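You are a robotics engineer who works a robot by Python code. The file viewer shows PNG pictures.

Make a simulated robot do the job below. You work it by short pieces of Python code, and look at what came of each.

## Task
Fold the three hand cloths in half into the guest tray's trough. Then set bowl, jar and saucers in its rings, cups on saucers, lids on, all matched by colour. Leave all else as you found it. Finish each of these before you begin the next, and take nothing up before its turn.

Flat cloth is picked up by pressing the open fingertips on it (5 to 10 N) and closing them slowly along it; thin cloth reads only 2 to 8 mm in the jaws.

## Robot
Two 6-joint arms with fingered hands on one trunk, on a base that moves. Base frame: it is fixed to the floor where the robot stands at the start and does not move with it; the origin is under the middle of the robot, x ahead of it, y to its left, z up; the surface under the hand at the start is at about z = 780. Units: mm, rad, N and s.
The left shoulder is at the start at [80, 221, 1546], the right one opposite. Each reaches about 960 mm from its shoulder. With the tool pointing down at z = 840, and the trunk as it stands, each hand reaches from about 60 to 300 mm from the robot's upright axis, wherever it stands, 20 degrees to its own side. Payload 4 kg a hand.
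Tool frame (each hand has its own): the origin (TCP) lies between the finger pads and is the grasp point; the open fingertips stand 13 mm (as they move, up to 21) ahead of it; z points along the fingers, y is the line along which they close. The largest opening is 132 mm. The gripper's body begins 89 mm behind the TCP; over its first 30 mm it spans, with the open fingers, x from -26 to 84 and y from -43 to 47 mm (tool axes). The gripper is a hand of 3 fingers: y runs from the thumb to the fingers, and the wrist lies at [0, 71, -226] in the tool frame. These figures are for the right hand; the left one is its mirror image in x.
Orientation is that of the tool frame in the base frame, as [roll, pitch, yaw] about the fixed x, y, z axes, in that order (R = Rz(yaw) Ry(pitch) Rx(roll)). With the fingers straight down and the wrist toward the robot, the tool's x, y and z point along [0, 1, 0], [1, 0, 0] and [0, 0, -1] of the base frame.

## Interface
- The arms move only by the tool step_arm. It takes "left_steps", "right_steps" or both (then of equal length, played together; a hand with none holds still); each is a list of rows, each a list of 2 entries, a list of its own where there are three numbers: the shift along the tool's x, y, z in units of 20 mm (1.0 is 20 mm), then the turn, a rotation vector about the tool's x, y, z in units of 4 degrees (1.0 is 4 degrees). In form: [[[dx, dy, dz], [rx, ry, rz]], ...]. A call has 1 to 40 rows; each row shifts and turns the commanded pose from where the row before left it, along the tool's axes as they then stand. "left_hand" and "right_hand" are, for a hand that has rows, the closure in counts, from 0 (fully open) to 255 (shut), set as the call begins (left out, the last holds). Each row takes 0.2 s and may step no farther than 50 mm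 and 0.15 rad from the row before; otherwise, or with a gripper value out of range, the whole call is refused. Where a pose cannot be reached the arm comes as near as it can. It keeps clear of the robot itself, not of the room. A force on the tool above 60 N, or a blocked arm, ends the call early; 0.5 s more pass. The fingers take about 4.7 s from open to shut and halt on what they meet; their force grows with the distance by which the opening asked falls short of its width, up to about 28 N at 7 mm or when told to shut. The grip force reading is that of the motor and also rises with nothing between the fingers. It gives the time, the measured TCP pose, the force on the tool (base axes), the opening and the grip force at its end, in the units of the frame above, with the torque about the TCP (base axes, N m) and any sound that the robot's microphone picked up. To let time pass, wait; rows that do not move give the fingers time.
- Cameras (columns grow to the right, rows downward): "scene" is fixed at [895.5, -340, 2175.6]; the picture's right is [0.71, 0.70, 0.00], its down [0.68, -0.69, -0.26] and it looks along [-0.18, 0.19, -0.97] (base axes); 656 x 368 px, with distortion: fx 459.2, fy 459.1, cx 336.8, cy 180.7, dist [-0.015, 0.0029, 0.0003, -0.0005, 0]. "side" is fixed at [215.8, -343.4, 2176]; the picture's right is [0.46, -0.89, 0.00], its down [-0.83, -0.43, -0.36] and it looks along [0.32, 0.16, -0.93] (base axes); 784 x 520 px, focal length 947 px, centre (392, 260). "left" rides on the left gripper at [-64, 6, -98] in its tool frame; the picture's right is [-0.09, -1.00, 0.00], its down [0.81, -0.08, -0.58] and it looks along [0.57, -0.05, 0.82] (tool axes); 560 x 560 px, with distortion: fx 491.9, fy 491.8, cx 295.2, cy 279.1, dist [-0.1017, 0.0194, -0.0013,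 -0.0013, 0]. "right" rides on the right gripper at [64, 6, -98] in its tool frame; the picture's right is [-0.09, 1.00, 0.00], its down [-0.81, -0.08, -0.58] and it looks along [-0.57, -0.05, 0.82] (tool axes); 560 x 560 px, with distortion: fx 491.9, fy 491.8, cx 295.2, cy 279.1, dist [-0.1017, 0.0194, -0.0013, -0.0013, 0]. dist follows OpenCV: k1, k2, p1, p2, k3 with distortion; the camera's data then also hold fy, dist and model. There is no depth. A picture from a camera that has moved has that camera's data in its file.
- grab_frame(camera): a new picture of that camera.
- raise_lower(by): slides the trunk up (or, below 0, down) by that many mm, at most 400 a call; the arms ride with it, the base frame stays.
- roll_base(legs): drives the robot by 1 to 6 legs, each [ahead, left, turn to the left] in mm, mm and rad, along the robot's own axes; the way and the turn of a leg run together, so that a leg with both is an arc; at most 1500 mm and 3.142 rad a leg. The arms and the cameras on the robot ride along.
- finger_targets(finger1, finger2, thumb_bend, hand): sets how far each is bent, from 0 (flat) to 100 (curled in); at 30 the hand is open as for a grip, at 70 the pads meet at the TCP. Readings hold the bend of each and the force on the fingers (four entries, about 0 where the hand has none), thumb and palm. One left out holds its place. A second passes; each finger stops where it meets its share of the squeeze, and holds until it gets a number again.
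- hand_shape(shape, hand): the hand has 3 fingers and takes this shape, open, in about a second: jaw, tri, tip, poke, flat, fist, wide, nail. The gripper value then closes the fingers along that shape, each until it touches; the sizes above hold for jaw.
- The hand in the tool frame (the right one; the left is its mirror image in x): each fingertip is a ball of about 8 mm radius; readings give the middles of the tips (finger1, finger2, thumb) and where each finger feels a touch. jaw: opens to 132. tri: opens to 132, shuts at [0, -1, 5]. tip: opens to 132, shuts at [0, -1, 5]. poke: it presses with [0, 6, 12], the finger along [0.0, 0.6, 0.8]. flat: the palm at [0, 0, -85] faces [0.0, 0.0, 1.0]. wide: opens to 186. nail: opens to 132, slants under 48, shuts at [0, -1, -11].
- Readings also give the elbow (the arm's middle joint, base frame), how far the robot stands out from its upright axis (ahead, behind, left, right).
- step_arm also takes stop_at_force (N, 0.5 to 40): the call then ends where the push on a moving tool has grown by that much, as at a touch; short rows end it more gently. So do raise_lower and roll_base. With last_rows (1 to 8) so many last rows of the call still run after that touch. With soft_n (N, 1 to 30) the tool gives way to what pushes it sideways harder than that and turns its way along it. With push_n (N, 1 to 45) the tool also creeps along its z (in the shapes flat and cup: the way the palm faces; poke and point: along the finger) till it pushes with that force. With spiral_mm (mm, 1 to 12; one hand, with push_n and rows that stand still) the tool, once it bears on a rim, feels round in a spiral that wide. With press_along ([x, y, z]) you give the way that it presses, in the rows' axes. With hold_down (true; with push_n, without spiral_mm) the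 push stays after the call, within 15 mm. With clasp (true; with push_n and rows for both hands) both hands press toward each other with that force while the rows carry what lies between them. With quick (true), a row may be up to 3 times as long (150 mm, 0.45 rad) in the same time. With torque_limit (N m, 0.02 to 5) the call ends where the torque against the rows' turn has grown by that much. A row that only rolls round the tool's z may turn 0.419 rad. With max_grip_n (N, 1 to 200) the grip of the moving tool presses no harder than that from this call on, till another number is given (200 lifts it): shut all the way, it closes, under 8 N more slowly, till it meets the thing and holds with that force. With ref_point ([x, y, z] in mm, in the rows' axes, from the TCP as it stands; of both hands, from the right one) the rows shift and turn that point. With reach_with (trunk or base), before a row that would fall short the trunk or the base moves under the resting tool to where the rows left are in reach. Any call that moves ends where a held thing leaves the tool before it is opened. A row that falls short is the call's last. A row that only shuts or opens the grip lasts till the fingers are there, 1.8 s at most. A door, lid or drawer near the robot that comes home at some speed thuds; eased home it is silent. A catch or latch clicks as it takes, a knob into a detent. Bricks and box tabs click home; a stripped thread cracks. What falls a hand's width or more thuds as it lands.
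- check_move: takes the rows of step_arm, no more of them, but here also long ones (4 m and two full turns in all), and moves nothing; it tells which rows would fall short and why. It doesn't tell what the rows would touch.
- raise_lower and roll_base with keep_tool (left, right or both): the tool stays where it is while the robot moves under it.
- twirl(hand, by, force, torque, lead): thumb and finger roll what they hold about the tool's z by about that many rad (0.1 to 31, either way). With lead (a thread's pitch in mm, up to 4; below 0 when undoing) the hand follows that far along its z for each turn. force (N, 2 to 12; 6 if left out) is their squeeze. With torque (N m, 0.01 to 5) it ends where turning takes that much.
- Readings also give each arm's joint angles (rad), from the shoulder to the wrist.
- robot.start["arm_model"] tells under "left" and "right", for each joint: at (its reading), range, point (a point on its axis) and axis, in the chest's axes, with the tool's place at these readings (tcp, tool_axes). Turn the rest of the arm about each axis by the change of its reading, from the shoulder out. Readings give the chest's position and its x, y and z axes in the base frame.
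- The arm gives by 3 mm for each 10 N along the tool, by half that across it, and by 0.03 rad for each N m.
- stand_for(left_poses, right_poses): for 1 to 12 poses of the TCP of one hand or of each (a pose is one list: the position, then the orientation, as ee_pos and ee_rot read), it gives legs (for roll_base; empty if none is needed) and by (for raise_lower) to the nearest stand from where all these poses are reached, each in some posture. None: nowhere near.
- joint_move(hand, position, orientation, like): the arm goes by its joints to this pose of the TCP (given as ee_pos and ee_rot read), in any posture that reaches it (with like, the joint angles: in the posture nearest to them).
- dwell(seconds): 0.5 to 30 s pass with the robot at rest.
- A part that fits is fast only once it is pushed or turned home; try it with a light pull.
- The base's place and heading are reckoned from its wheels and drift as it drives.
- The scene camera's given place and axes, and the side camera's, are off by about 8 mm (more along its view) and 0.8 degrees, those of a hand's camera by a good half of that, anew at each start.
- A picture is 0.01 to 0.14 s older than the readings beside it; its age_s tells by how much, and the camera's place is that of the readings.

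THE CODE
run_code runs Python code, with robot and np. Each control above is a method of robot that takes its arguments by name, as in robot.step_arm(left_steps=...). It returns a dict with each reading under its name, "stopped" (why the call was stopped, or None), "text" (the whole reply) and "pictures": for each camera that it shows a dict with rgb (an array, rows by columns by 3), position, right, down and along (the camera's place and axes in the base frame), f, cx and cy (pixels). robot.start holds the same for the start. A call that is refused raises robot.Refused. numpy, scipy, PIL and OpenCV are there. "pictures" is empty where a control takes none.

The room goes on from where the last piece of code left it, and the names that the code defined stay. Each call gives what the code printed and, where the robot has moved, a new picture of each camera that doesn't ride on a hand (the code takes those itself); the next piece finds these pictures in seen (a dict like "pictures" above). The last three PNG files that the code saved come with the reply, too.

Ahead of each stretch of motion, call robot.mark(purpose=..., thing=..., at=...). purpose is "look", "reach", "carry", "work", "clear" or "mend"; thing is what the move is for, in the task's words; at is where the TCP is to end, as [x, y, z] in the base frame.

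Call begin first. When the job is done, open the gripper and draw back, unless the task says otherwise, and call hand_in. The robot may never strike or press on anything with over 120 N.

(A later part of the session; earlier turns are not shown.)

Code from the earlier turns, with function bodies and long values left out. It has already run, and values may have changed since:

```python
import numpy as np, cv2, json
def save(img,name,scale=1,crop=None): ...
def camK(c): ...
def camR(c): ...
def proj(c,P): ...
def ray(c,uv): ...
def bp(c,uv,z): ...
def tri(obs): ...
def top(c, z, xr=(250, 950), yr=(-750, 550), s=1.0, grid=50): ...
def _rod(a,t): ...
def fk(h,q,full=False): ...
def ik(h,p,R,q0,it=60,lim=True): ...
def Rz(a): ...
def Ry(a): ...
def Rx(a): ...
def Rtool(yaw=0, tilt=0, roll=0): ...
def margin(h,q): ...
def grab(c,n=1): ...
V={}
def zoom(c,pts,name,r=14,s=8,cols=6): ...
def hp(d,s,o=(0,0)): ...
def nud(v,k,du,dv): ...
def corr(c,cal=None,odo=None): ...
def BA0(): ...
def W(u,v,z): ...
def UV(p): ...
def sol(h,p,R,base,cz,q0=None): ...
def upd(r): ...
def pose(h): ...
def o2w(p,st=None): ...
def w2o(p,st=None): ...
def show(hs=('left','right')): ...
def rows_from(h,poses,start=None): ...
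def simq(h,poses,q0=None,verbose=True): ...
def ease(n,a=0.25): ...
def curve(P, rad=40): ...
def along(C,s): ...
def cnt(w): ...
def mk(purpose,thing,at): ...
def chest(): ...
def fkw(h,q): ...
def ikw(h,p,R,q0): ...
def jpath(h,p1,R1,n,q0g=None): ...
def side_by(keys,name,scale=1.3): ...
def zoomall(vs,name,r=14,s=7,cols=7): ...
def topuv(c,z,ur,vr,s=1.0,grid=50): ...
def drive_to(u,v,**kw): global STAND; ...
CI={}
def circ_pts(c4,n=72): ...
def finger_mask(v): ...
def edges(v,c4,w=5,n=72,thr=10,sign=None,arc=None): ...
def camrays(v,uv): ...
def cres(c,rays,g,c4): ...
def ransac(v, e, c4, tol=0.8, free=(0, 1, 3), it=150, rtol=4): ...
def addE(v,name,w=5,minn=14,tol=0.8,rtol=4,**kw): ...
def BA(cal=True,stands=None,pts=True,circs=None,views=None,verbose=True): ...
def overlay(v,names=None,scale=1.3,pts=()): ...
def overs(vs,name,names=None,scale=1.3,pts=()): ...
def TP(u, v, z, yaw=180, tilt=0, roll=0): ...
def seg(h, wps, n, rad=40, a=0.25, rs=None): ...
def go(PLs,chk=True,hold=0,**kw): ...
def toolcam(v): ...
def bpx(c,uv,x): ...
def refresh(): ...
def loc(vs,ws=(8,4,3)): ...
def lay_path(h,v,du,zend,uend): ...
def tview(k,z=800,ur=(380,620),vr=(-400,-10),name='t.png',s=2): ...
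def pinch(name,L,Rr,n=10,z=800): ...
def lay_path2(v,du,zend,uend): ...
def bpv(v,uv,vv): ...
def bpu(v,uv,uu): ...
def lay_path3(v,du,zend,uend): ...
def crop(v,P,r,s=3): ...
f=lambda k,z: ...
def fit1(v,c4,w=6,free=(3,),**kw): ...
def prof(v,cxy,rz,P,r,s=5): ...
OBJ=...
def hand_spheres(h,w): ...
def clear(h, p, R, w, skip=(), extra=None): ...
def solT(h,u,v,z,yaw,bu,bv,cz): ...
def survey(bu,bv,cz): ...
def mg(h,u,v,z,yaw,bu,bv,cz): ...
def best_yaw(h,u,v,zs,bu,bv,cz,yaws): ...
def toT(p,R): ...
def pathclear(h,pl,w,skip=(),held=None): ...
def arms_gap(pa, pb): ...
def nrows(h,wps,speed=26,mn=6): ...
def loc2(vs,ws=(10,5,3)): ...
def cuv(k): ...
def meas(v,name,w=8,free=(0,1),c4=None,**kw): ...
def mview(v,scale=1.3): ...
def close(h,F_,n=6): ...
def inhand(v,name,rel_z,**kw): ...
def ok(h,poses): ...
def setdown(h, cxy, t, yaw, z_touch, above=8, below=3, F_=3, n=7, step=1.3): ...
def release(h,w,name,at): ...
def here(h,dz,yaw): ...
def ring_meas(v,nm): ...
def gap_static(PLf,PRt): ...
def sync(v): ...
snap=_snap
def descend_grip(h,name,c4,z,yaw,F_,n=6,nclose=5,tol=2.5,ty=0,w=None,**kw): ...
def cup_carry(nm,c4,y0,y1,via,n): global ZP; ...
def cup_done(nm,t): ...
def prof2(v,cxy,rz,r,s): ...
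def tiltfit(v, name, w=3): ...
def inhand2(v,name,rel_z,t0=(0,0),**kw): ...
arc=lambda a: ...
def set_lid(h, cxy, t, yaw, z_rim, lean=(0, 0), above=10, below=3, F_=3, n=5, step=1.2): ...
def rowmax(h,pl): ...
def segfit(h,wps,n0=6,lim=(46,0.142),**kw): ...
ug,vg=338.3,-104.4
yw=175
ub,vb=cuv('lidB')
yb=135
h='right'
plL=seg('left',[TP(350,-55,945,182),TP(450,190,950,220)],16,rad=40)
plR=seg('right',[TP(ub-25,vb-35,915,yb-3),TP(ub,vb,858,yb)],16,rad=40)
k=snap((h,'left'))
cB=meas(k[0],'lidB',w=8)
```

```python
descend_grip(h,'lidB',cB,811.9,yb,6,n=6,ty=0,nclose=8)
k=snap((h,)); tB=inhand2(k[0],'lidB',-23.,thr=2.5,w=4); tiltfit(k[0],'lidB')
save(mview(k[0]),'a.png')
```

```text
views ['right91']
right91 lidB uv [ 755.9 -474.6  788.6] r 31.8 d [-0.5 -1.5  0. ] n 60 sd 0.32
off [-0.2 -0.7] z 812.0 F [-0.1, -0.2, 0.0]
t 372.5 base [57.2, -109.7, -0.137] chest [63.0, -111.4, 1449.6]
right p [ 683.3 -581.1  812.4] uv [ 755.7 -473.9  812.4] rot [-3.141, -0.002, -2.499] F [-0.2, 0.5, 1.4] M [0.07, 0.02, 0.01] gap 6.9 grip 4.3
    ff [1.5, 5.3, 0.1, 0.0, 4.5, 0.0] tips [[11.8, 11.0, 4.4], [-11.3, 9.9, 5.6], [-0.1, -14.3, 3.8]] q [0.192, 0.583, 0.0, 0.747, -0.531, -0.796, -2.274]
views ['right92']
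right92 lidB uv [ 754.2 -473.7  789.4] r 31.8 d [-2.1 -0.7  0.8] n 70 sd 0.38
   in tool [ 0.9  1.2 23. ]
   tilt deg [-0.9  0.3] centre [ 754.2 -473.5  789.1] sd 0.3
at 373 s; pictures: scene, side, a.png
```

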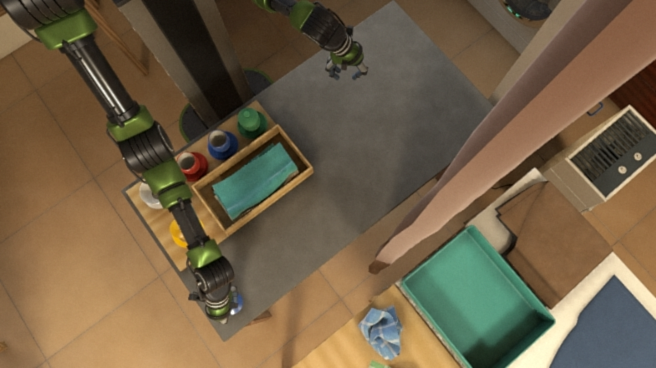

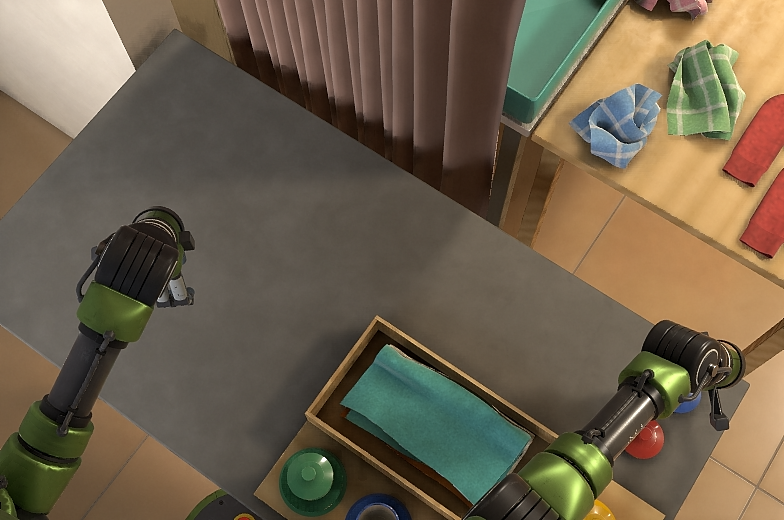

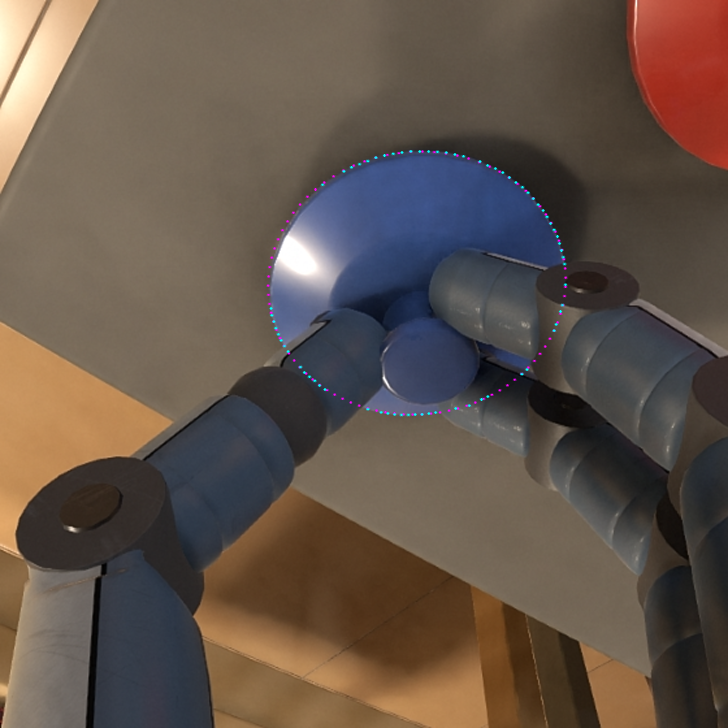

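```python
uc,vc=337.6,-219.4; yw=147
wps=[here(h,70,yb),TP(640,-375,925,yb+3),TP(uc+20,vc-10,925,yw-1),TP(uc,vc,912,yw)]
pl=segfit(h,wps,22,rad=45)
p2=[TP(uc,vc,z,yw) for z in (895,877,925)]
print(len(pl),ok(h,pl+p2),pathclear(h,pl[1:],16,skip=('lidB','knobB','cupB'),held=(32,33)),pathclear(h,p2,34,skip=('lidB','knobB','cupB')))
mk('carry','blue lid',TP(uc,vc,880,yw)[0])
r=go({h:pl}); show((h,))
k=snap((h,)); tB=inhand2(k[0],'lidB',-23,t0=tB[:2],thr=2.5,w=4); tf=tiltfit(k[0],'lidB')
for nm in ('cupB','sauB','roB','lidG'):
    try: meas(k[0],nm,w=4,thr=3)
    except Exception as e: print(nm,e)
save(mview(k[0]),'a.png')
```

```text
22 ok (np.float64(28.7), 'lidR', 0) (np.float64(49.5), 'trough', 1)
t 377.4 base [57.2, -109.7, -0.137] chest [61.0, -111.0, 1449.6]
right p [ 305.4 -270.6  913. ] uv [ 337.6 -220.2  913. ] rot [3.14, 0.005, -2.292] F [-0.4, 0.0, -0.3] M [0.01, -0.04, -0.02] gap 6.6 grip 5.9
    ff [2.7, 4.5, 0.1, 0.0, 6.1, 0.1] tips [[13.2, 10.6, 4.8], [-12.0, 10.2, 4.3], [-0.1, -14.3, 3.8]] q [-0.822, -0.538, 0.0, 2.309, -0.684, -1.613, -1.824]
views ['right93']
right93 lidB uv [ 336.2 -220.6  890.1] r 31.8 d [-420.1  252.4  101.5] n 64 sd 0.35
   in tool [ 1.2  0.9 22.9]
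   tilt deg [-0.4  0.3] centre [ 336.2 -220.5  890. ] sd 0.32
right93 cupB uv [ 337.1 -218.8  854.8] r 26.8 d [-0.1  0.7  0. ] n 53 sd 0.51
right93 sauB uv [ 337.  -218.5  804.3] r 43.8 d [-1.8 -0.1  0. ] n 63 sd 0.33
right93 roB uv [ 337.8 -218.   792. ] r 48.9 d [-1.   0.5  0. ] n 82 sd 0.41
right93 lidG uv [ 337.8 -105.   857.3] r 31.8 d [-0.2  1.   0. ] n 46 sd 0.43
at 377 s; pictures: scene, side, a.png
```

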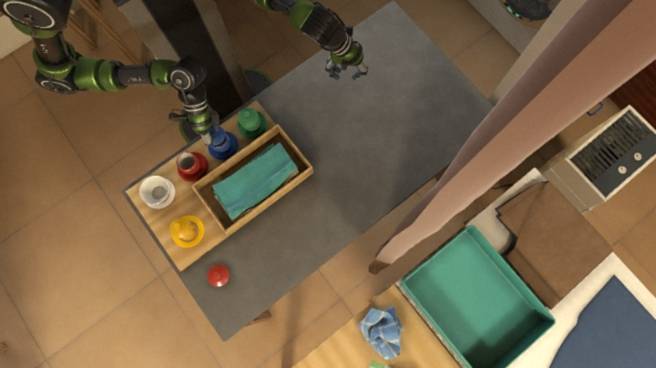

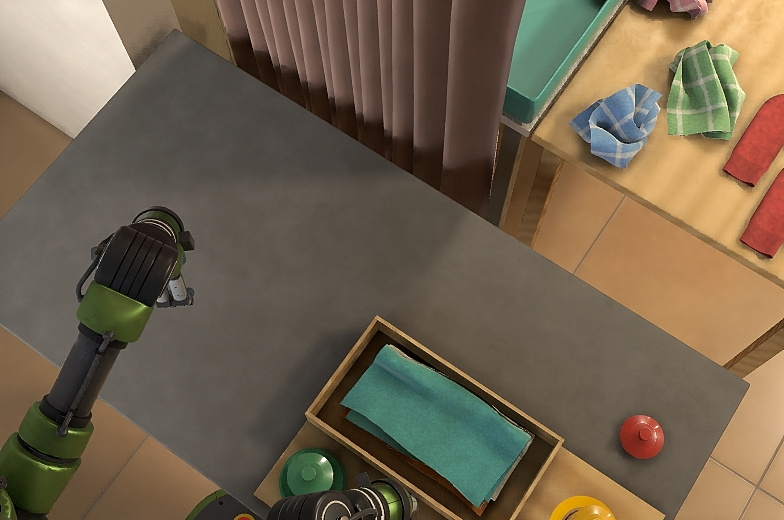

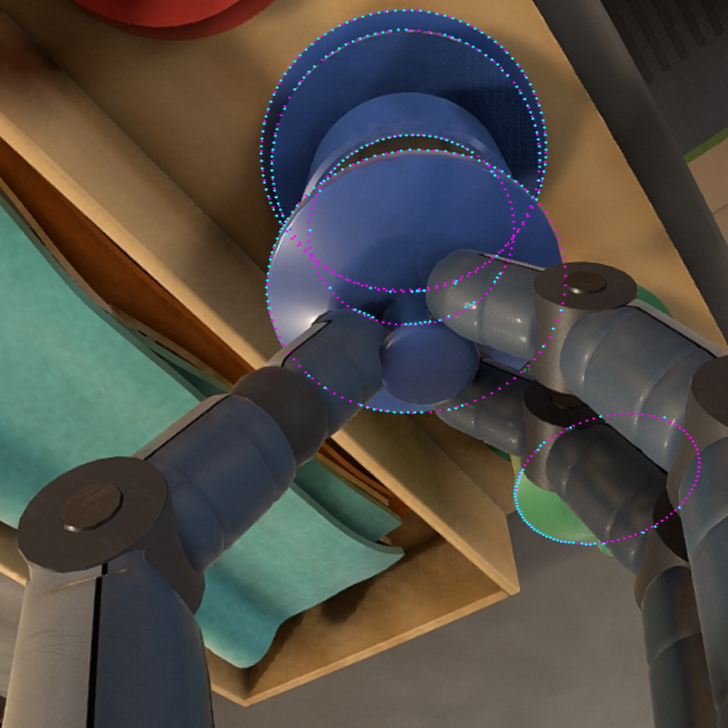

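```python
r=set_lid(h,W(337.1,-218.9,0),tB,yw,857.3,lean=(0,0),above=10,below=4,F_=4)
k=snap((h,)); t2=inhand2(k[0],'lidB',-23,t0=tB[:2],thr=2.5,w=4); tf=tiltfit(k[0],'lidB')
for nm in ('sauB','roB'):
    try: meas(k[0],nm,w=4,thr=3)
    except Exception as e: print(nm,e)
save(mview(k[0]),'a.png')
```

```text
err [-0.6  0.8 -0.1]
STOPPED: stopped in row 11 (right hand): the force on the tool changed by as much as was asked; the commanded pose now lies on the row's line, as far along as the tool got
t 381.3 base [57.2, -109.7, -0.137] chest [60.9, -110.8, 1449.6]
right p [ 307.  -268.8  880.7] uv [ 338.9 -218.2  880.7] rot [-3.14, 0.005, -2.281] F [-0.1, -0.1, 2.3] M [0.13, 0.06, -0.02] gap 7.5 grip 5.7
    ff [3.1, 7.8, 0.1, 0.1, 6.6, 0.0] tips [[11.7, 10.3, 4.3], [-12.0, 10.2, 4.3], [-0.1, -14.3, 3.8]] q [-0.827, -0.536, 0.0, 2.213, -0.688, -1.536, -1.766]
rim at [ 337.6 -218.6  857.8]
views ['right94']
right94 lidB uv [ 336.8 -219.   859.4] r 31.8 d [-419.5  254.    70.8] n 64 sd 0.38
   in tool [ 1.9  1.3 21.3]
   tilt deg [-0.1 -0.2] centre [ 336.9 -218.9  859.3] sd 0.38
right94 sauB uv [ 337.4 -218.1  804.3] r 43.8 d [-1.4  0.4  0. ] n 62 sd 0.39
right94 roB uv [ 337.9 -218.1  792. ] r 48.9 d [-0.9  0.4  0. ] n 83 sd 0.42
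at 381 s; pictures: scene, side, a.png
```

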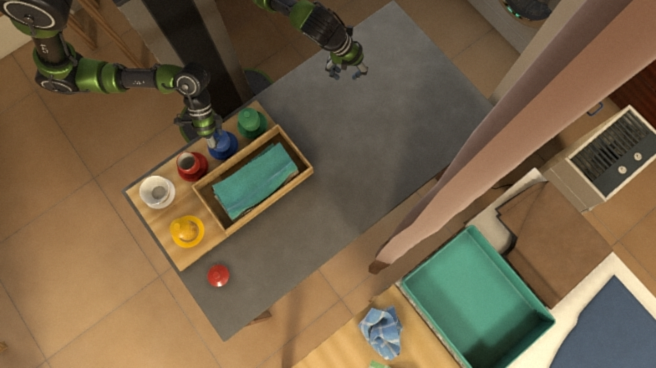

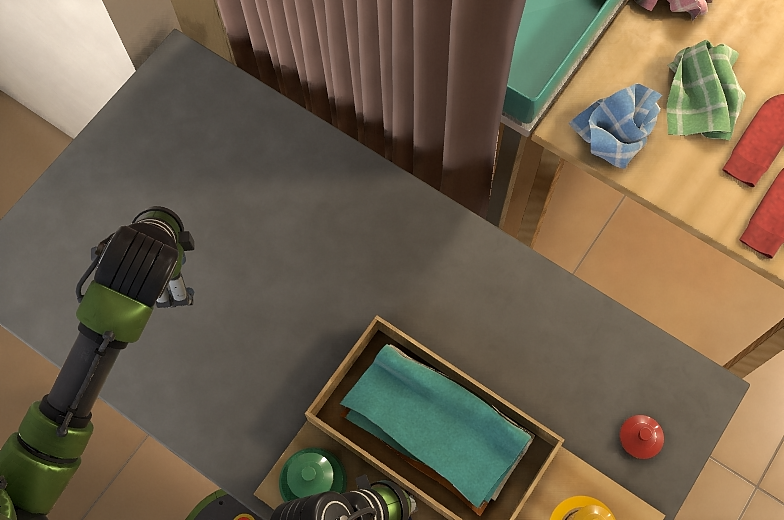

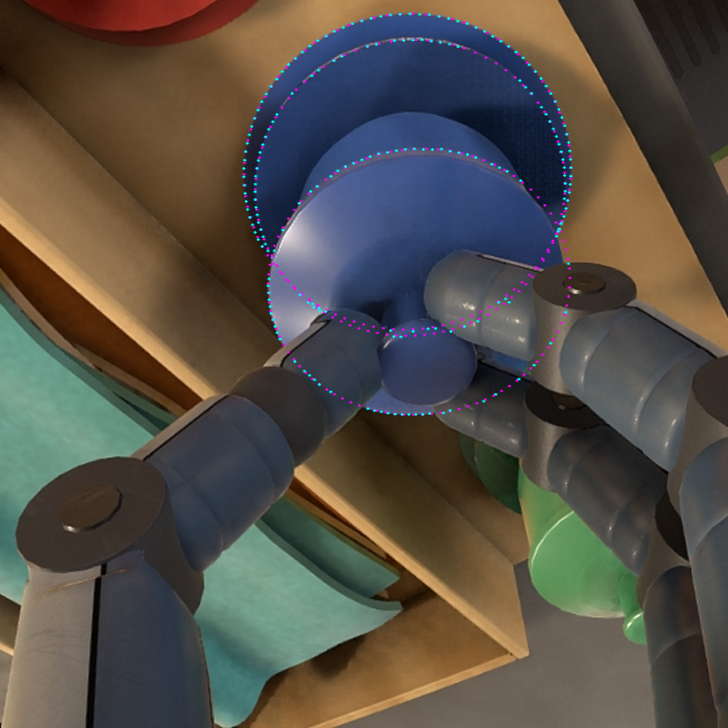

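```python
release(h,34,'blue lid',TP(uc,vc,925,yw)[0])
go({h:seg(h,[here(h,45,yw)],5,a=0.4)}); show((h,))
k=snap((h,'side')); c=meas(k[0],'lidB',c4=np.r_[W(337,-219,857.3),31.8],free=(0,1,2),thr=2.5,w=4); tf=tiltfit(k[0],'lidB')
for nm in ('sauB','roB'):
    try: meas(k[0],nm,w=4,thr=3)
    except Exception as e: print(nm,e)
save(mview(k[0]),'a.png')
meas(k[1],'lidR',w=5)
CI['lidB']=np.r_[W(337,-219,857.3),31.8]; OBJ['lidB']=[337,-219,32,868]; OBJ['knobB']=[337,-219,10,882]
ur,vr=664.8,-460.3
for yr in (120,130,140,150):
    pl=segfit(h,[TP(400,-255,932,yw-3),TP(610,-375,920,yr+2),TP(ur,vr,895,yr),TP(ur,vr,858,yr)],16,rad=40)
    p2=[TP(ur,vr,z,yr) for z in (835,812,860,925)]
    print(yr,len(pl),ok(h,pl+p2),pathclear(h,pl+p2,36,skip=('lidR','knobR')),pathclear(h,p2,36,skip=('lidR','knobR'))); simq(h,pl+p2)
```

```text
t 383.5 base [57.2, -109.7, -0.137] chest [61.0, -110.9, 1449.6]
right p [ 306.7 -269.6  880.5] uv [ 338.7 -219.   880.5] rot [-3.138, 0.005, -2.281] F [-0.1, -0.3, 0.2] M [0.04, -0.02, -0.01] gap 33.7 grip 0.1
    ff [0.1, 0.0, 0.1, 0.1, 0.0, 0.0] tips [[11.5, 25.2, 4.7], [-12.0, 24.9, 5.6], [0.5, -25.9, 4.9]] q [-0.827, -0.538, 0.0, 2.213, -0.689, -1.536, -1.766]
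t 385.0 base [57.2, -109.7, -0.137] chest [60.9, -110.9, 1449.6]
right p [ 306.7 -269.3  925.3] uv [ 338.7 -218.7  925.3] rot [-3.138, -0.004, -2.29] F [-0.3, -0.1, -0.3] M [0.01, -0.05, -0.04] gap 33.7 grip 0.0
    ff [0.0, 0.1, 0.1, 0.0, 0.0, 0.0] tips [[11.5, 25.2, 4.7], [-12.0, 24.9, 5.6], [0.5, -25.9, 4.9]] q [-0.829, -0.522, 0.0, 2.335, -0.695, -1.656, -1.852]
views ['right95', 'side95']
right95 lidB uv [ 337.4 -218.1  857.4] r 31.8 d [-418.9  255.    68.8] n 97 sd 0.32
   tilt deg [-0.5 -0.2] centre [ 337.5 -218.   857.1] sd 0.31
right95 sauB uv [ 337.1 -218.5  804.3] r 43.8 d [-1.7 -0.   0. ] n 64 sd 0.36
right95 roB uv [ 337.9 -218.1  792. ] r 48.9 d [-0.9  0.4  0. ] n 73 sd 0.33
side95 lidR uv [ 664.7 -459.5  788.6] r 31.8 d [-0.  -0.2  0. ] n 119 sd 0.14
120 16 ok (np.float64(32.3), 'knobB', 0) (np.float64(61.5), 'trough', 1)
right worst 0.0 margins [1.1 0.6 0.2 2.2 0.4 0.7] maxdq 0.18 qend [ 0.2  0.3  1.5 -0.5 -1.4 -2.3]
130 16 ok (np.float64(32.3), 'knobB', 0) (np.float64(63.6), 'trough', 1)
right worst 0.0 margins [1.1 0.6 0.2 2.2 0.4 0.6] maxdq 0.17 qend [ 0.2  0.3  1.6 -0.4 -1.3 -2.5]
140 16 ok (np.float64(32.3), 'knobB', 0) (np.float64(61.5), 'trough', 1)
right worst 0.0 margins [1.1 0.6 0.2 2.2 0.4 0.4] maxdq 0.17 qend [ 0.2  0.3  1.6 -0.3 -1.2 -2.6]
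150 16 ok (np.float64(32.3), 'knobB', 0) (np.float64(61.8), 'trough', 1)
right worst 0.0 margins [1.1 0.6 0.2 2.2 0.4 0.2] maxdq 0.18 qend [ 0.2  0.2  1.6 -0.2 -1.2 -2.8]
at 385 s; pictures: scene, side, a.png
```

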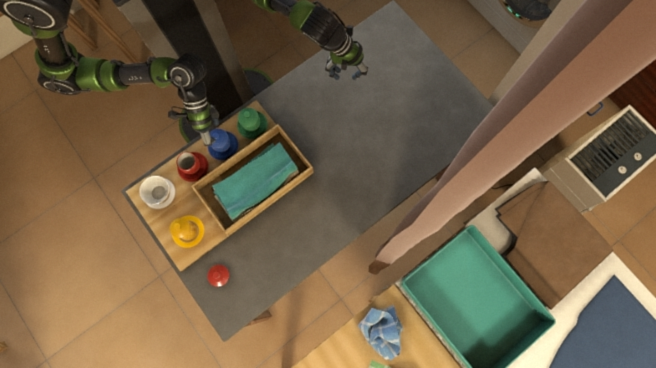

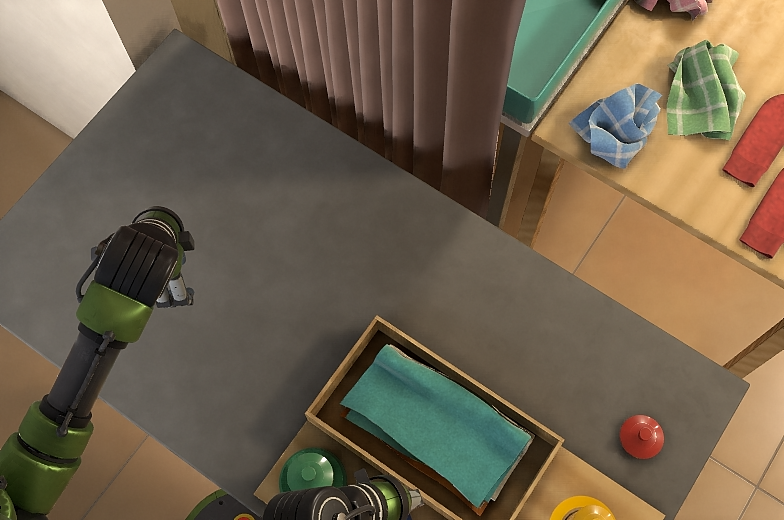

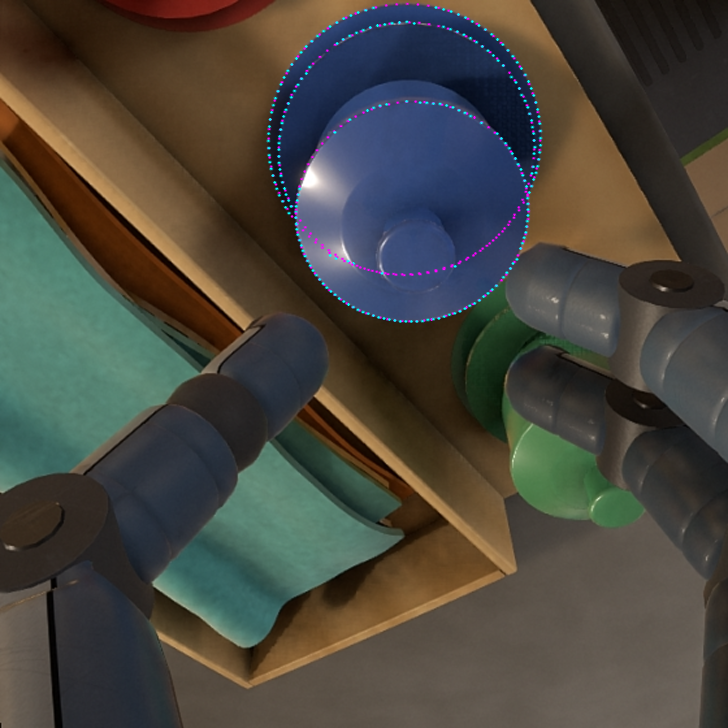

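```python
yr=128
pl=segfit(h,[TP(400,-255,932,yw-3),TP(610,-385,920,yr+2),TP(ur,vr,895,yr),TP(ur,vr,858,yr)],16,rad=40)
print(pathclear(h,pl,36,skip=('lidR','knobR')))
mk('reach','red lid',TP(ur,vr,812,yr)[0])
go({h:pl}); show((h,))
k=snap((h,)); cR=meas(k[0],'lidR',w=8); meas(k[0],'lidR',w=4,c4=cR,free=(0,1,2))
save(mview(k[0]),'a.png')
```

```text
(np.float64(32.3), 'knobB', 0)
t 388.7 base [57.2, -109.7, -0.137] chest [62.5, -111.4, 1449.6]
right p [ 594.9 -555.4  856.8] uv [ 664.6 -461.   856.8] rot [-3.142, 0.0, -2.623] F [0.3, -0.3, 0.2] M [0.05, 0.04, 0.0] gap 33.8 grip 0.0
    ff [0.1, 0.0, 0.1, 0.1, 0.0, 0.0] tips [[11.5, 25.2, 4.7], [-12.0, 24.9, 5.6], [0.5, -25.9, 4.9]] q [0.188, 0.255, 0.0, 1.389, -0.49, -1.133, -2.323]
views ['right96']
right96 lidR uv [ 664.5 -460.4  788.6] r 31.8 d [-0.3 -1.1  0. ] n 105 sd 0.33
right96 lidR uv [ 664.3 -460.6  789. ] r 31.8 d [-0.4 -1.2  0.5] n 106 sd 0.33
at 389 s; pictures: scene, side, a.png
```

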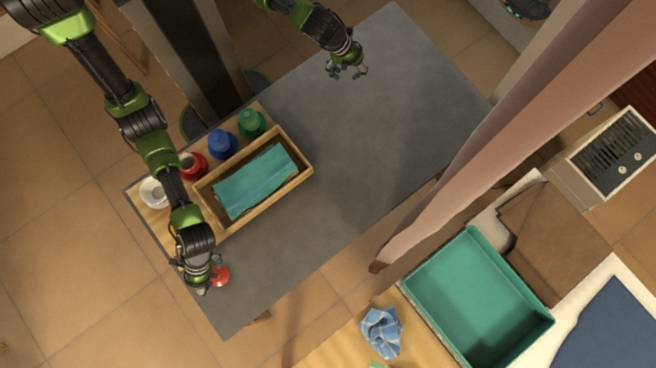

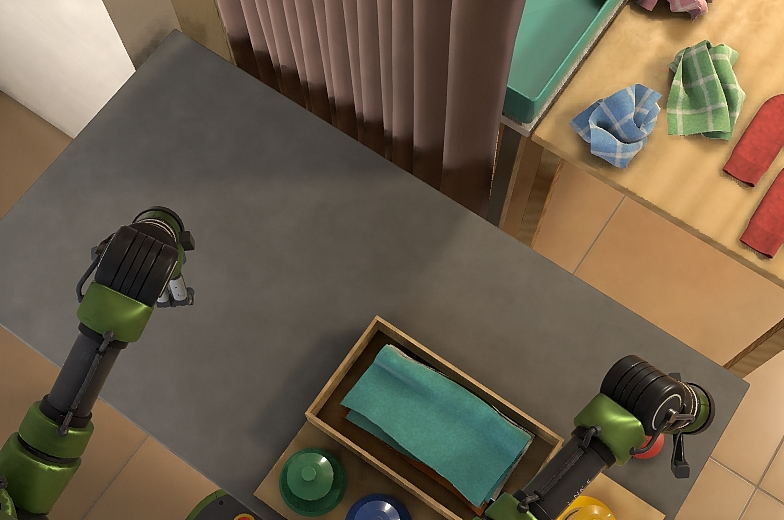

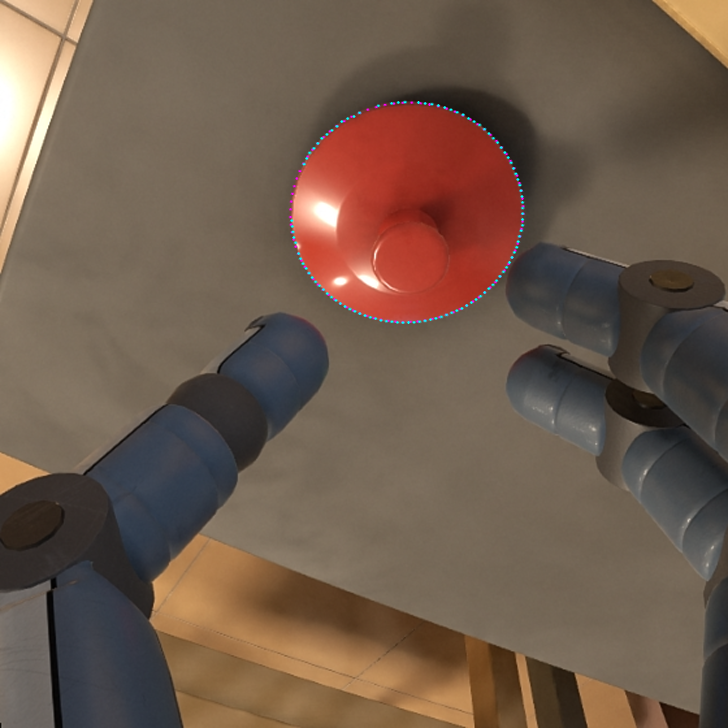

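```python
descend_grip(h,'lidR',cR,811.9,yr,6,n=6,ty=0.5,nclose=8)
k=snap((h,)); tR=inhand2(k[0],'lidR',-23.,thr=2.5,w=4); tiltfit(k[0],'lidR')
save(mview(k[0]),'a.png')
uc,vc=338,-334
for yw in (110,120,128,135):
    wps=[here(h,75,yr),TP(580,-375,928,yr),TP(uc+25,vc-2,928,yw),TP(uc,vc,912,yw)]
    pl=segfit(h,wps,20,rad=45)
    p2=[TP(uc,vc,z,yw) for z in (895,877,925)]
    print(yw,len(pl),ok(h,pl+p2),pathclear(h,pl[1:],16,skip=('lidR','knobR','cupR'),held=(32,33)),pathclear(h,p2,34,skip=('lidR','knobR','cupR'))); simq(h,pl+p2)
```

```text
views ['right97']
right97 lidR uv [ 664.2 -460.9  788.6] r 31.8 d [-0.6 -1.5  0. ] n 63 sd 0.46
off [-0.7 -0.5] z 812.6 F [-0.5, 0.1, 0.2]
t 393.2 base [57.2, -109.7, -0.137] chest [62.6, -111.3, 1449.6]
right p [ 594.9 -555.1  812.3] uv [ 664.5 -460.7  812.3] rot [-3.142, 0.0, -2.623] F [-0.5, 0.6, 0.1] M [0.0, -0.07, 0.0] gap 10.1 grip 6.1
    ff [1.8, 5.0, 0.0, 0.1, 5.0, 0.0] tips [[11.4, 12.8, 3.6], [-12.4, 13.3, 5.3], [-0.1, -11.3, 2.7]] q [0.187, 0.267, 0.0, 1.241, -0.525, -1.014, -2.248]
views ['right98']
right98 lidR uv [ 662.  -458.3  788.9] r 31.8 d [-2.7  1.1  0.3] n 57 sd 0.35
   in tool [ 0.5  3.4 23.4]
   tilt deg [-0.1 -0.4] centre [ 662.1 -458.3  788.7] sd 0.33
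110 20 ok (np.float64(41.1), 'lidY', 9) (np.float64(41.0), 'lidB', 1)
right worst 0.0 margins [1.6 0.6 0.2 2.2 0.3 0.6] maxdq 0.14 qend [-0.3 -0.6  2.4 -0.7 -1.7 -1.8]
120 20 ok (np.float64(41.1), 'lidY', 9) (np.float64(42.1), 'lidB', 1)
right worst 0.0 margins [1.6 0.5 0.2 2.2 0.4 0.6] maxdq 0.14 qend [-0.3 -0.6  2.4 -0.7 -1.6 -1.9]
128 20 ok (np.float64(41.1), 'lidY', 9) (np.float64(44.0), 'lidB', 1)
right worst 0.0 margins [1.6 0.5 0.2 2.2 0.5 0.6] maxdq 0.14 qend [-0.3 -0.6  2.4 -0.6 -1.5 -2. ]
135 20 ok (np.float64(41.1), 'lidY', 9) (np.float64(46.0), 'lidB', 1)
right worst 0.0 margins [1.6 0.5 0.2 2.2 0.5 0.6] maxdq 0.14 qend [-0.2 -0.7  2.4 -0.6 -1.4 -2.1]
at 393 s; pictures: scene, side, a.png
```

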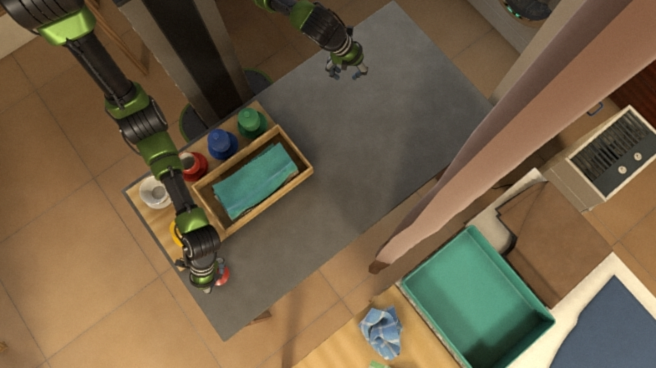

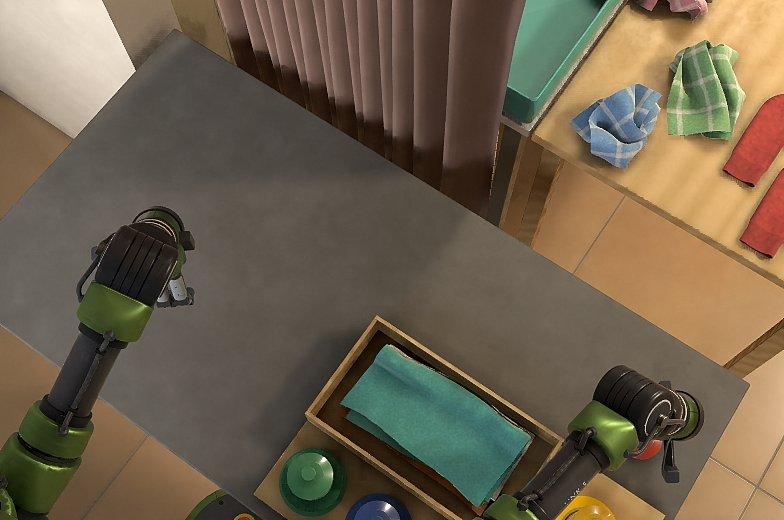

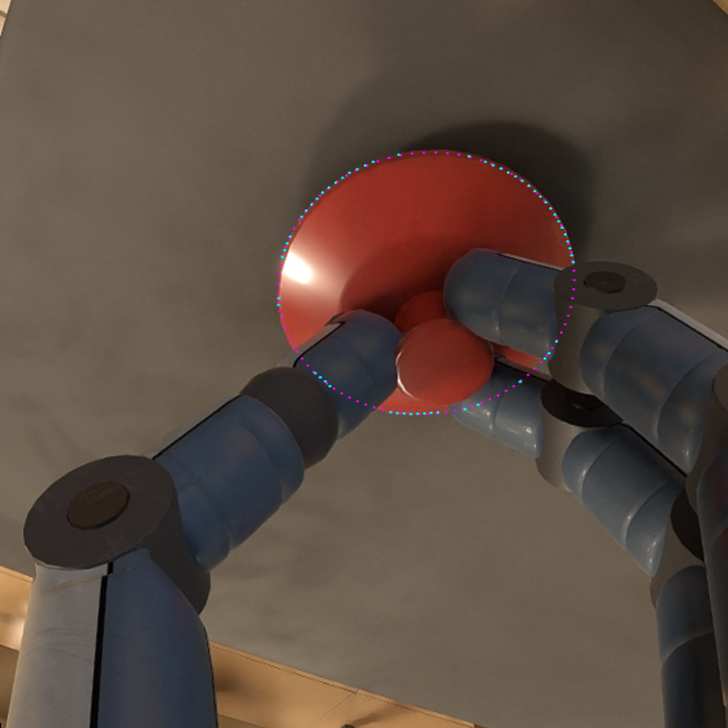

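```python
yw=128
pr,Rr=TP(uc,vc,912,yw); pr=pr-Rr@np.r_[tR[:2],0]
wps=[here(h,75,yr),TP(580,-375,928,yr),TP(uc+25,vc-3,928,yw),(pr,Rr)]
pl=segfit(h,wps,20,rad=45)
mk('carry','red lid',TP(uc,vc,880,yw)[0])
r=go({h:pl}); show((h,))
k=snap((h,)); tR=inhand2(k[0],'lidR',-23,t0=tR[:2],thr=2.5,w=4); tf=tiltfit(k[0],'lidR')
for nm in ('cupR','sauR','roR','lidB'):
    try: meas(k[0],nm,w=4,thr=3)
    except Exception as e: print(nm,e)
save(mview(k[0]),'a.png')
```

```text
t 398.2 base [57.2, -109.7, -0.137] chest [60.7, -110.9, 1449.6]
right p [ 291.2 -386.6  912.6] uv [ 340.  -337.   912.6] rot [-3.14, 0.0, -2.623] F [0.3, -0.3, -0.8] M [0.03, 0.05, -0.02] gap 6.5 grip 5.7
    ff [2.6, 4.6, 0.0, 0.0, 4.8, 0.1] tips [[12.1, 11.8, 4.4], [-12.1, 11.9, 5.3], [-0.1, -12.0, 4.4]] q [-0.246, -0.648, 0.0, 2.36, -0.639, -1.422, -1.981]
views ['right99']
right99 lidR uv [ 336.8 -334.9  888.6] r 31.8 d [-328.   124.5  100. ] n 71 sd 0.34
   in tool [ 1.2  3.7 24. ]
   tilt deg [0.1 0.3] centre [ 336.7 -334.9  888.7] sd 0.33
right99 cupR uv [ 337.8 -334.   854.8] r 26.8 d [-0.3  1.6  0. ] n 51 sd 0.65
right99 sauR uv [ 337.6 -333.9  804.3] r 43.8 d [-1.  -0.8  0. ] n 51 sd 0.6
right99 roR uv [ 337.4 -333.2  792. ] r 48.6 d [-1.2 -0.1  0. ] n 86 sd 0.57
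right99 lidB uv [ 338.9 -218.6  857.3] r 31.8 d [1.9 0.4 0. ] n 13 sd 0.4
at 398 s; pictures: scene, side, a.png
```

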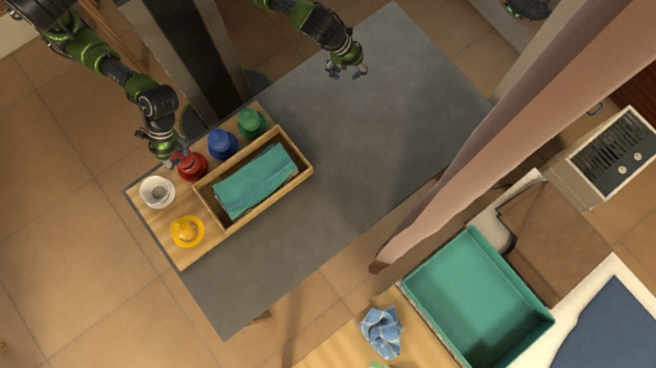

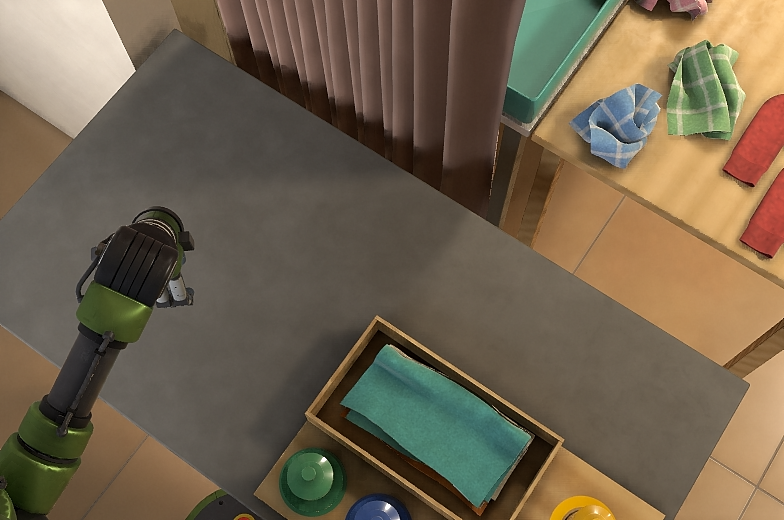

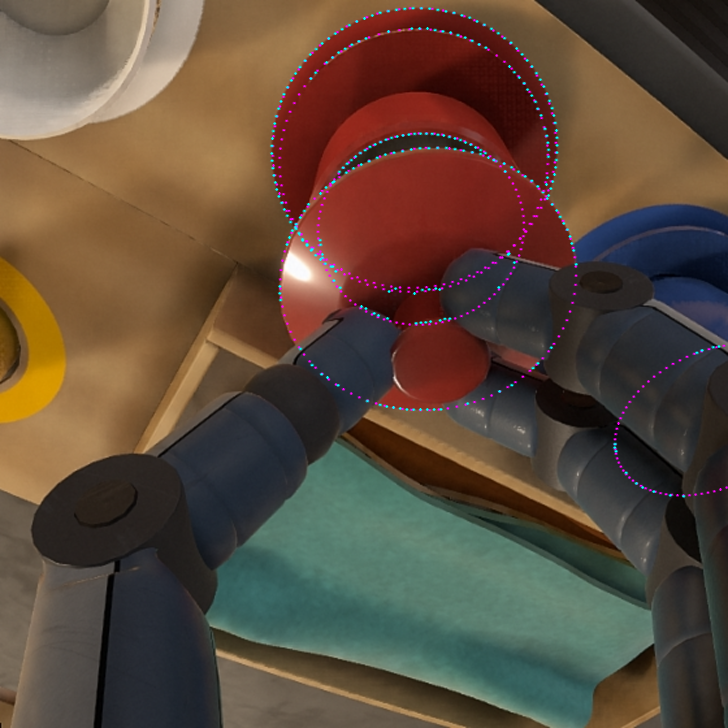

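```python
r=set_lid(h,W(337.8,-334.1,0),tR,yw,857.0,lean=(0,0),above=10,below=4,F_=4)
k=snap((h,)); t2=inhand2(k[0],'lidR',-23,t0=tR[:2],thr=2.5,w=4); tf=tiltfit(k[0],'lidR')
for nm in ('sauR','roR'):
    try: meas(k[0],nm,w=4,thr=3)
    except Exception as e: print(nm,e)
save(mview(k[0]),'a.png')
```

```text
err [-0.2 -0.2 -0.8]
STOPPED: stopped in row 11 (right hand): the force on the tool changed by as much as was asked; the commanded pose now lies on the row's line, as far along as the tool got
t 402.6 base [57.2, -109.7, -0.137] chest [60.7, -110.8, 1449.6]
right p [ 292.8 -385.7  881.3] uv [ 341.4 -335.9  881.3] rot [3.14, 0.0, -2.623] F [0.5, 0.4, 2.2] M [0.04, 0.06, -0.02] gap 6.4 grip 5.4
    ff [3.0, 7.8, 0.0, 0.1, 6.1, 0.1] tips [[12.1, 11.8, 4.4], [-12.1, 11.9, 5.3], [-0.1, -12.0, 4.4]] q [-0.246, -0.641, 0.0, 2.267, -0.646, -1.354, -1.927]
rim at [ 338.2 -333.7  857.3]
views ['right100']
right100 lidR uv [ 337.4 -334.   859.6] r 31.8 d [-327.3  125.4   71. ] n 54 sd 0.35
   in tool [ 1.9  3.9 21.7]
   tilt deg [-0.1  0.1] centre [ 337.4 -334.   859.6] sd 0.35
right100 sauR uv [ 337.6 -333.8  804.3] r 43.8 d [-1.1 -0.7  0. ] n 58 sd 0.35
right100 roR uv [ 337.4 -333.   792. ] r 48.6 d [-1.2  0.1  0. ] n 80 sd 0.59
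at 403 s; pictures: scene, side, a.png
```

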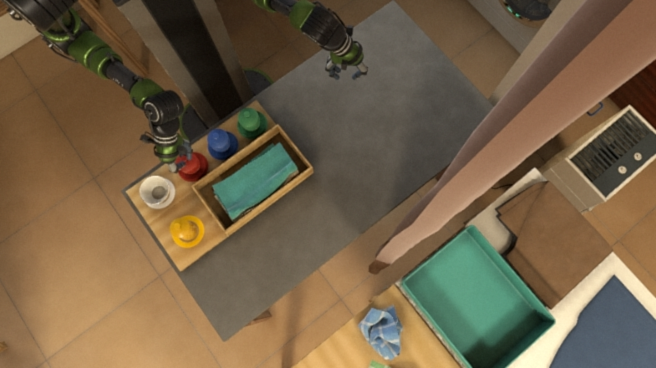

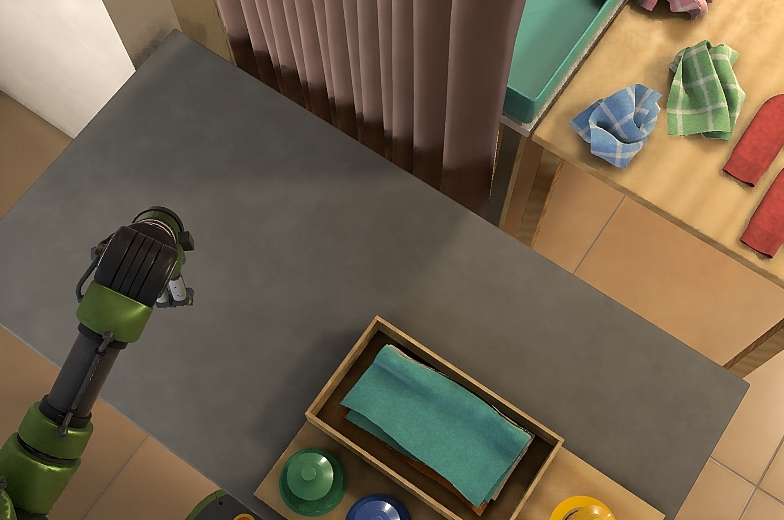

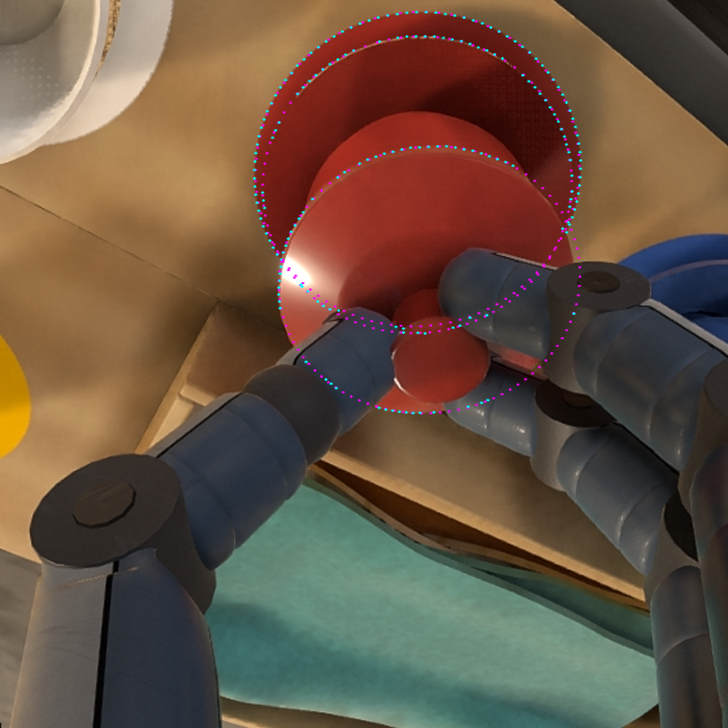

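```python
release(h,36,'red lid',TP(uc,vc,927,yw)[0])
go({h:seg(h,[here(h,46,yw)],5,a=0.4)}); show((h,))
k=snap((h,)); c=meas(k[0],'lidR',c4=np.r_[W(337.6,-334,857.3),31.8],free=(0,1,2),thr=2.5,w=4); tf=tiltfit(k[0],'lidR')
for nm in ('sauR','roR'):
    try: meas(k[0],nm,w=4,thr=3)
    except Exception as e: print(nm,e)
save(mview(k[0]),'a.png')
CI['lidR']=np.r_[W(337.6,-334,857.3),31.8]; OBJ['lidR']=[337.6,-334,32,868]; OBJ['knobR']=[337.6,-334,10,882]
for (uu,vv,zz,yy) in ((430,-680,980,110),(450,-700,970,115),(480,-650,980,120)):
    pl=segfit(h,[TP(365,-370,965,125),TP(uu,vv,zz,yy)],14,rad=40)
    print(len(pl),ok(h,pl),pathclear(h,pl,90)); simq(h,pl)
```

```text
t 405.1 base [57.2, -109.7, -0.137] chest [60.7, -110.9, 1449.6]
right p [ 292.9 -385.9  880.8] uv [ 341.6 -336.1  880.8] rot [3.142, 0.0, -2.623] F [0.0, 0.2, 0.3] M [-0.03, 0.01, -0.01] gap 34.3 grip 0.0
    ff [0.0, 0.0, 0.1, 0.1, 0.0, 0.1] tips [[12.2, 25.7, 4.2], [-12.6, 25.8, 5.3], [-0.3, -27.0, 4.7]] q [-0.25, -0.641, 0.0, 2.264, -0.649, -1.354, -1.925]
t 406.5 base [57.2, -109.7, -0.137] chest [60.7, -110.8, 1449.6]
right p [ 292.8 -386.1  927.1] uv [ 341.5 -336.3  927.1] rot [3.142, 0.0, -2.623] F [-0.2, 0.1, 0.2] M [-0.02, -0.04, -0.03] gap 34.3 grip 0.0
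    ff [0.1, 0.0, 0.0, 0.1, 0.0, 0.0] tips [[12.2, 25.7, 4.2], [-12.6, 25.8, 5.3], [-0.3, -27.0, 4.7]] q [-0.248, -0.641, 0.0, 2.398, -0.635, -1.461, -2.007]
views ['right101']
right101 lidR uv [ 338.8 -333.3  857.5] r 31.8 d [-326.   126.1   68.9] n 95 sd 0.28
   tilt deg [-0.6 -0.2] centre [ 338.8 -333.2  857.2] sd 0.26
right101 sauR uv [ 337.4 -333.7  804.3] r 43.8 d [-1.2 -0.6  0. ] n 52 sd 0.35
right101 roR uv [ 337.3 -333.   792. ] r 48.6 d [-1.3  0.1  0. ] n 73 sd 0.51
14 right hand would fall short: row 5, 6, 7, 8, 9, 10, 11, 12, 13, 14 (row 5: the arm would meet the robot's body; short by 14.0 mm a (np.float64(49.2), 'knobR', 0)
right worst 0.0 margins [1.  0.5 0.1 2.2 0.5 0.2] maxdq 0.16 qend [ 0.9  0.1  2.  -0.2 -1.4 -2.8]
14 right hand would fall short: row 5, 6, 7, 8, 9, 10, 11, 12, 13, 14 (row 5: the arm would meet the robot's body; short by 20.0 mm a (np.float64(49.3), 'knobR', 0)
right worst 0.0 margins [1.  0.5 0.1 2.2 0.5 0.1] maxdq 0.17 qend [ 0.9  0.2  1.9 -0.2 -1.3 -2.9]
14 right hand would fall short: row 6, 7, 8, 9, 10, 11, 12, 13, 14 (row 6: the arm would meet the robot's body; short by 28.0 mm and  (np.float64(49.2), 'knobR', 0)
right worst 0.0 margins [1.1 0.5 0.1 2.2 0.5 0.1] maxdq 0.14 qend [ 0.7  0.1  1.9 -0.2 -1.4 -2.9]
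at 407 s; pictures: scene, side, a.png
```

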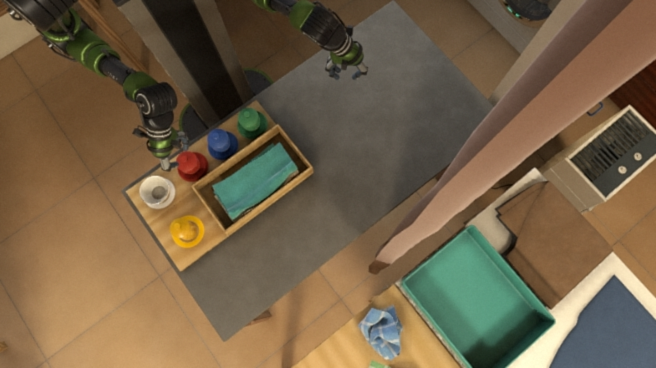

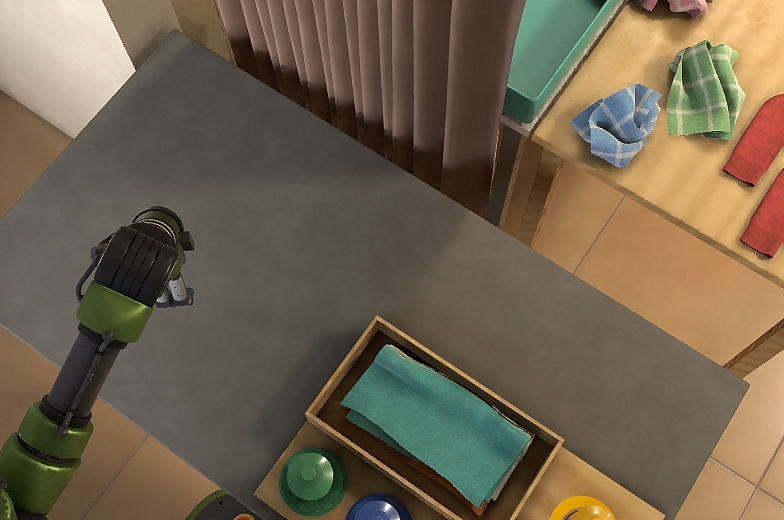

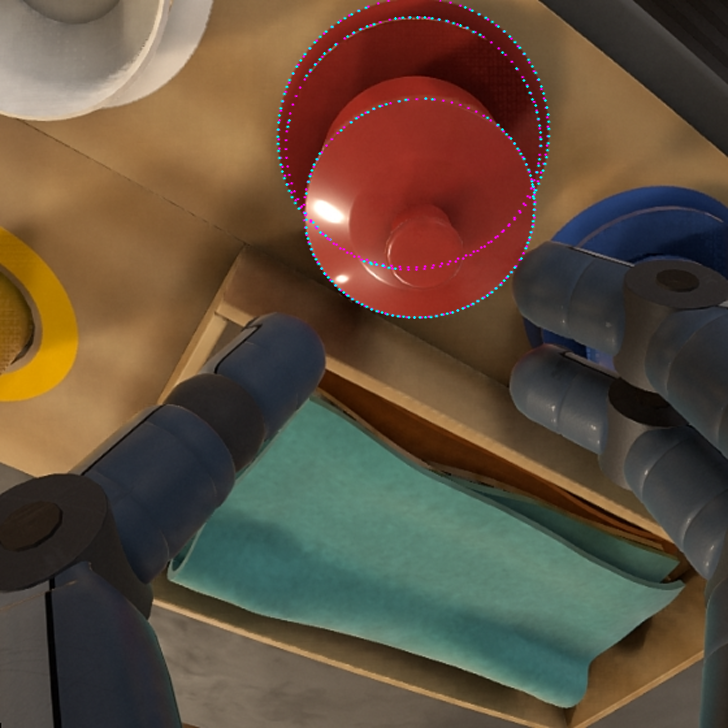

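```python
cands=[[TP(400,-345,955,128),TP(520,-470,975,122),TP(540,-680,975,112)],
       [TP(420,-345,950,126),TP(530,-470,970,118),TP(520,-720,970,105)],
       [TP(450,-345,950,126),TP(570,-470,970,118),TP(560,-700,970,108)]]
for wps in cands:
    pl=segfit(h,wps,15,rad=60)
    print(len(pl),ok(h,pl),pathclear(h,pl,130),pathclear(h,pl[:4],50)); simq(h,pl)
```

```text
15 ok (np.float64(55.5), 'lidB', 0) (np.float64(38.0), 'knobR', 0)
right worst 0.0 margins [1.2 0.6 0.2 2.2 0.5 0.3] maxdq 0.1 qend [ 0.7  0.3  1.7 -0.3 -1.4 -2.7]
15 ok (np.float64(54.1), 'lidB', 0) (np.float64(36.8), 'knobR', 0)
right worst 0.0 margins [1.1 0.6 0.2 2.2 0.5 0.4] maxdq 0.11 qend [ 0.8  0.3  1.6 -0.4 -1.3 -2.6]
15 ok (np.float64(53.3), 'lidB', 0) (np.float64(36.1), 'knobR', 0)
right worst 0.0 margins [1.2 0.6 0.2 2.2 0.4 0.4] maxdq 0.12 qend [ 0.7  0.4  1.6 -0.4 -1.3 -2.6]
at 407 s; pictures: scene, side
```

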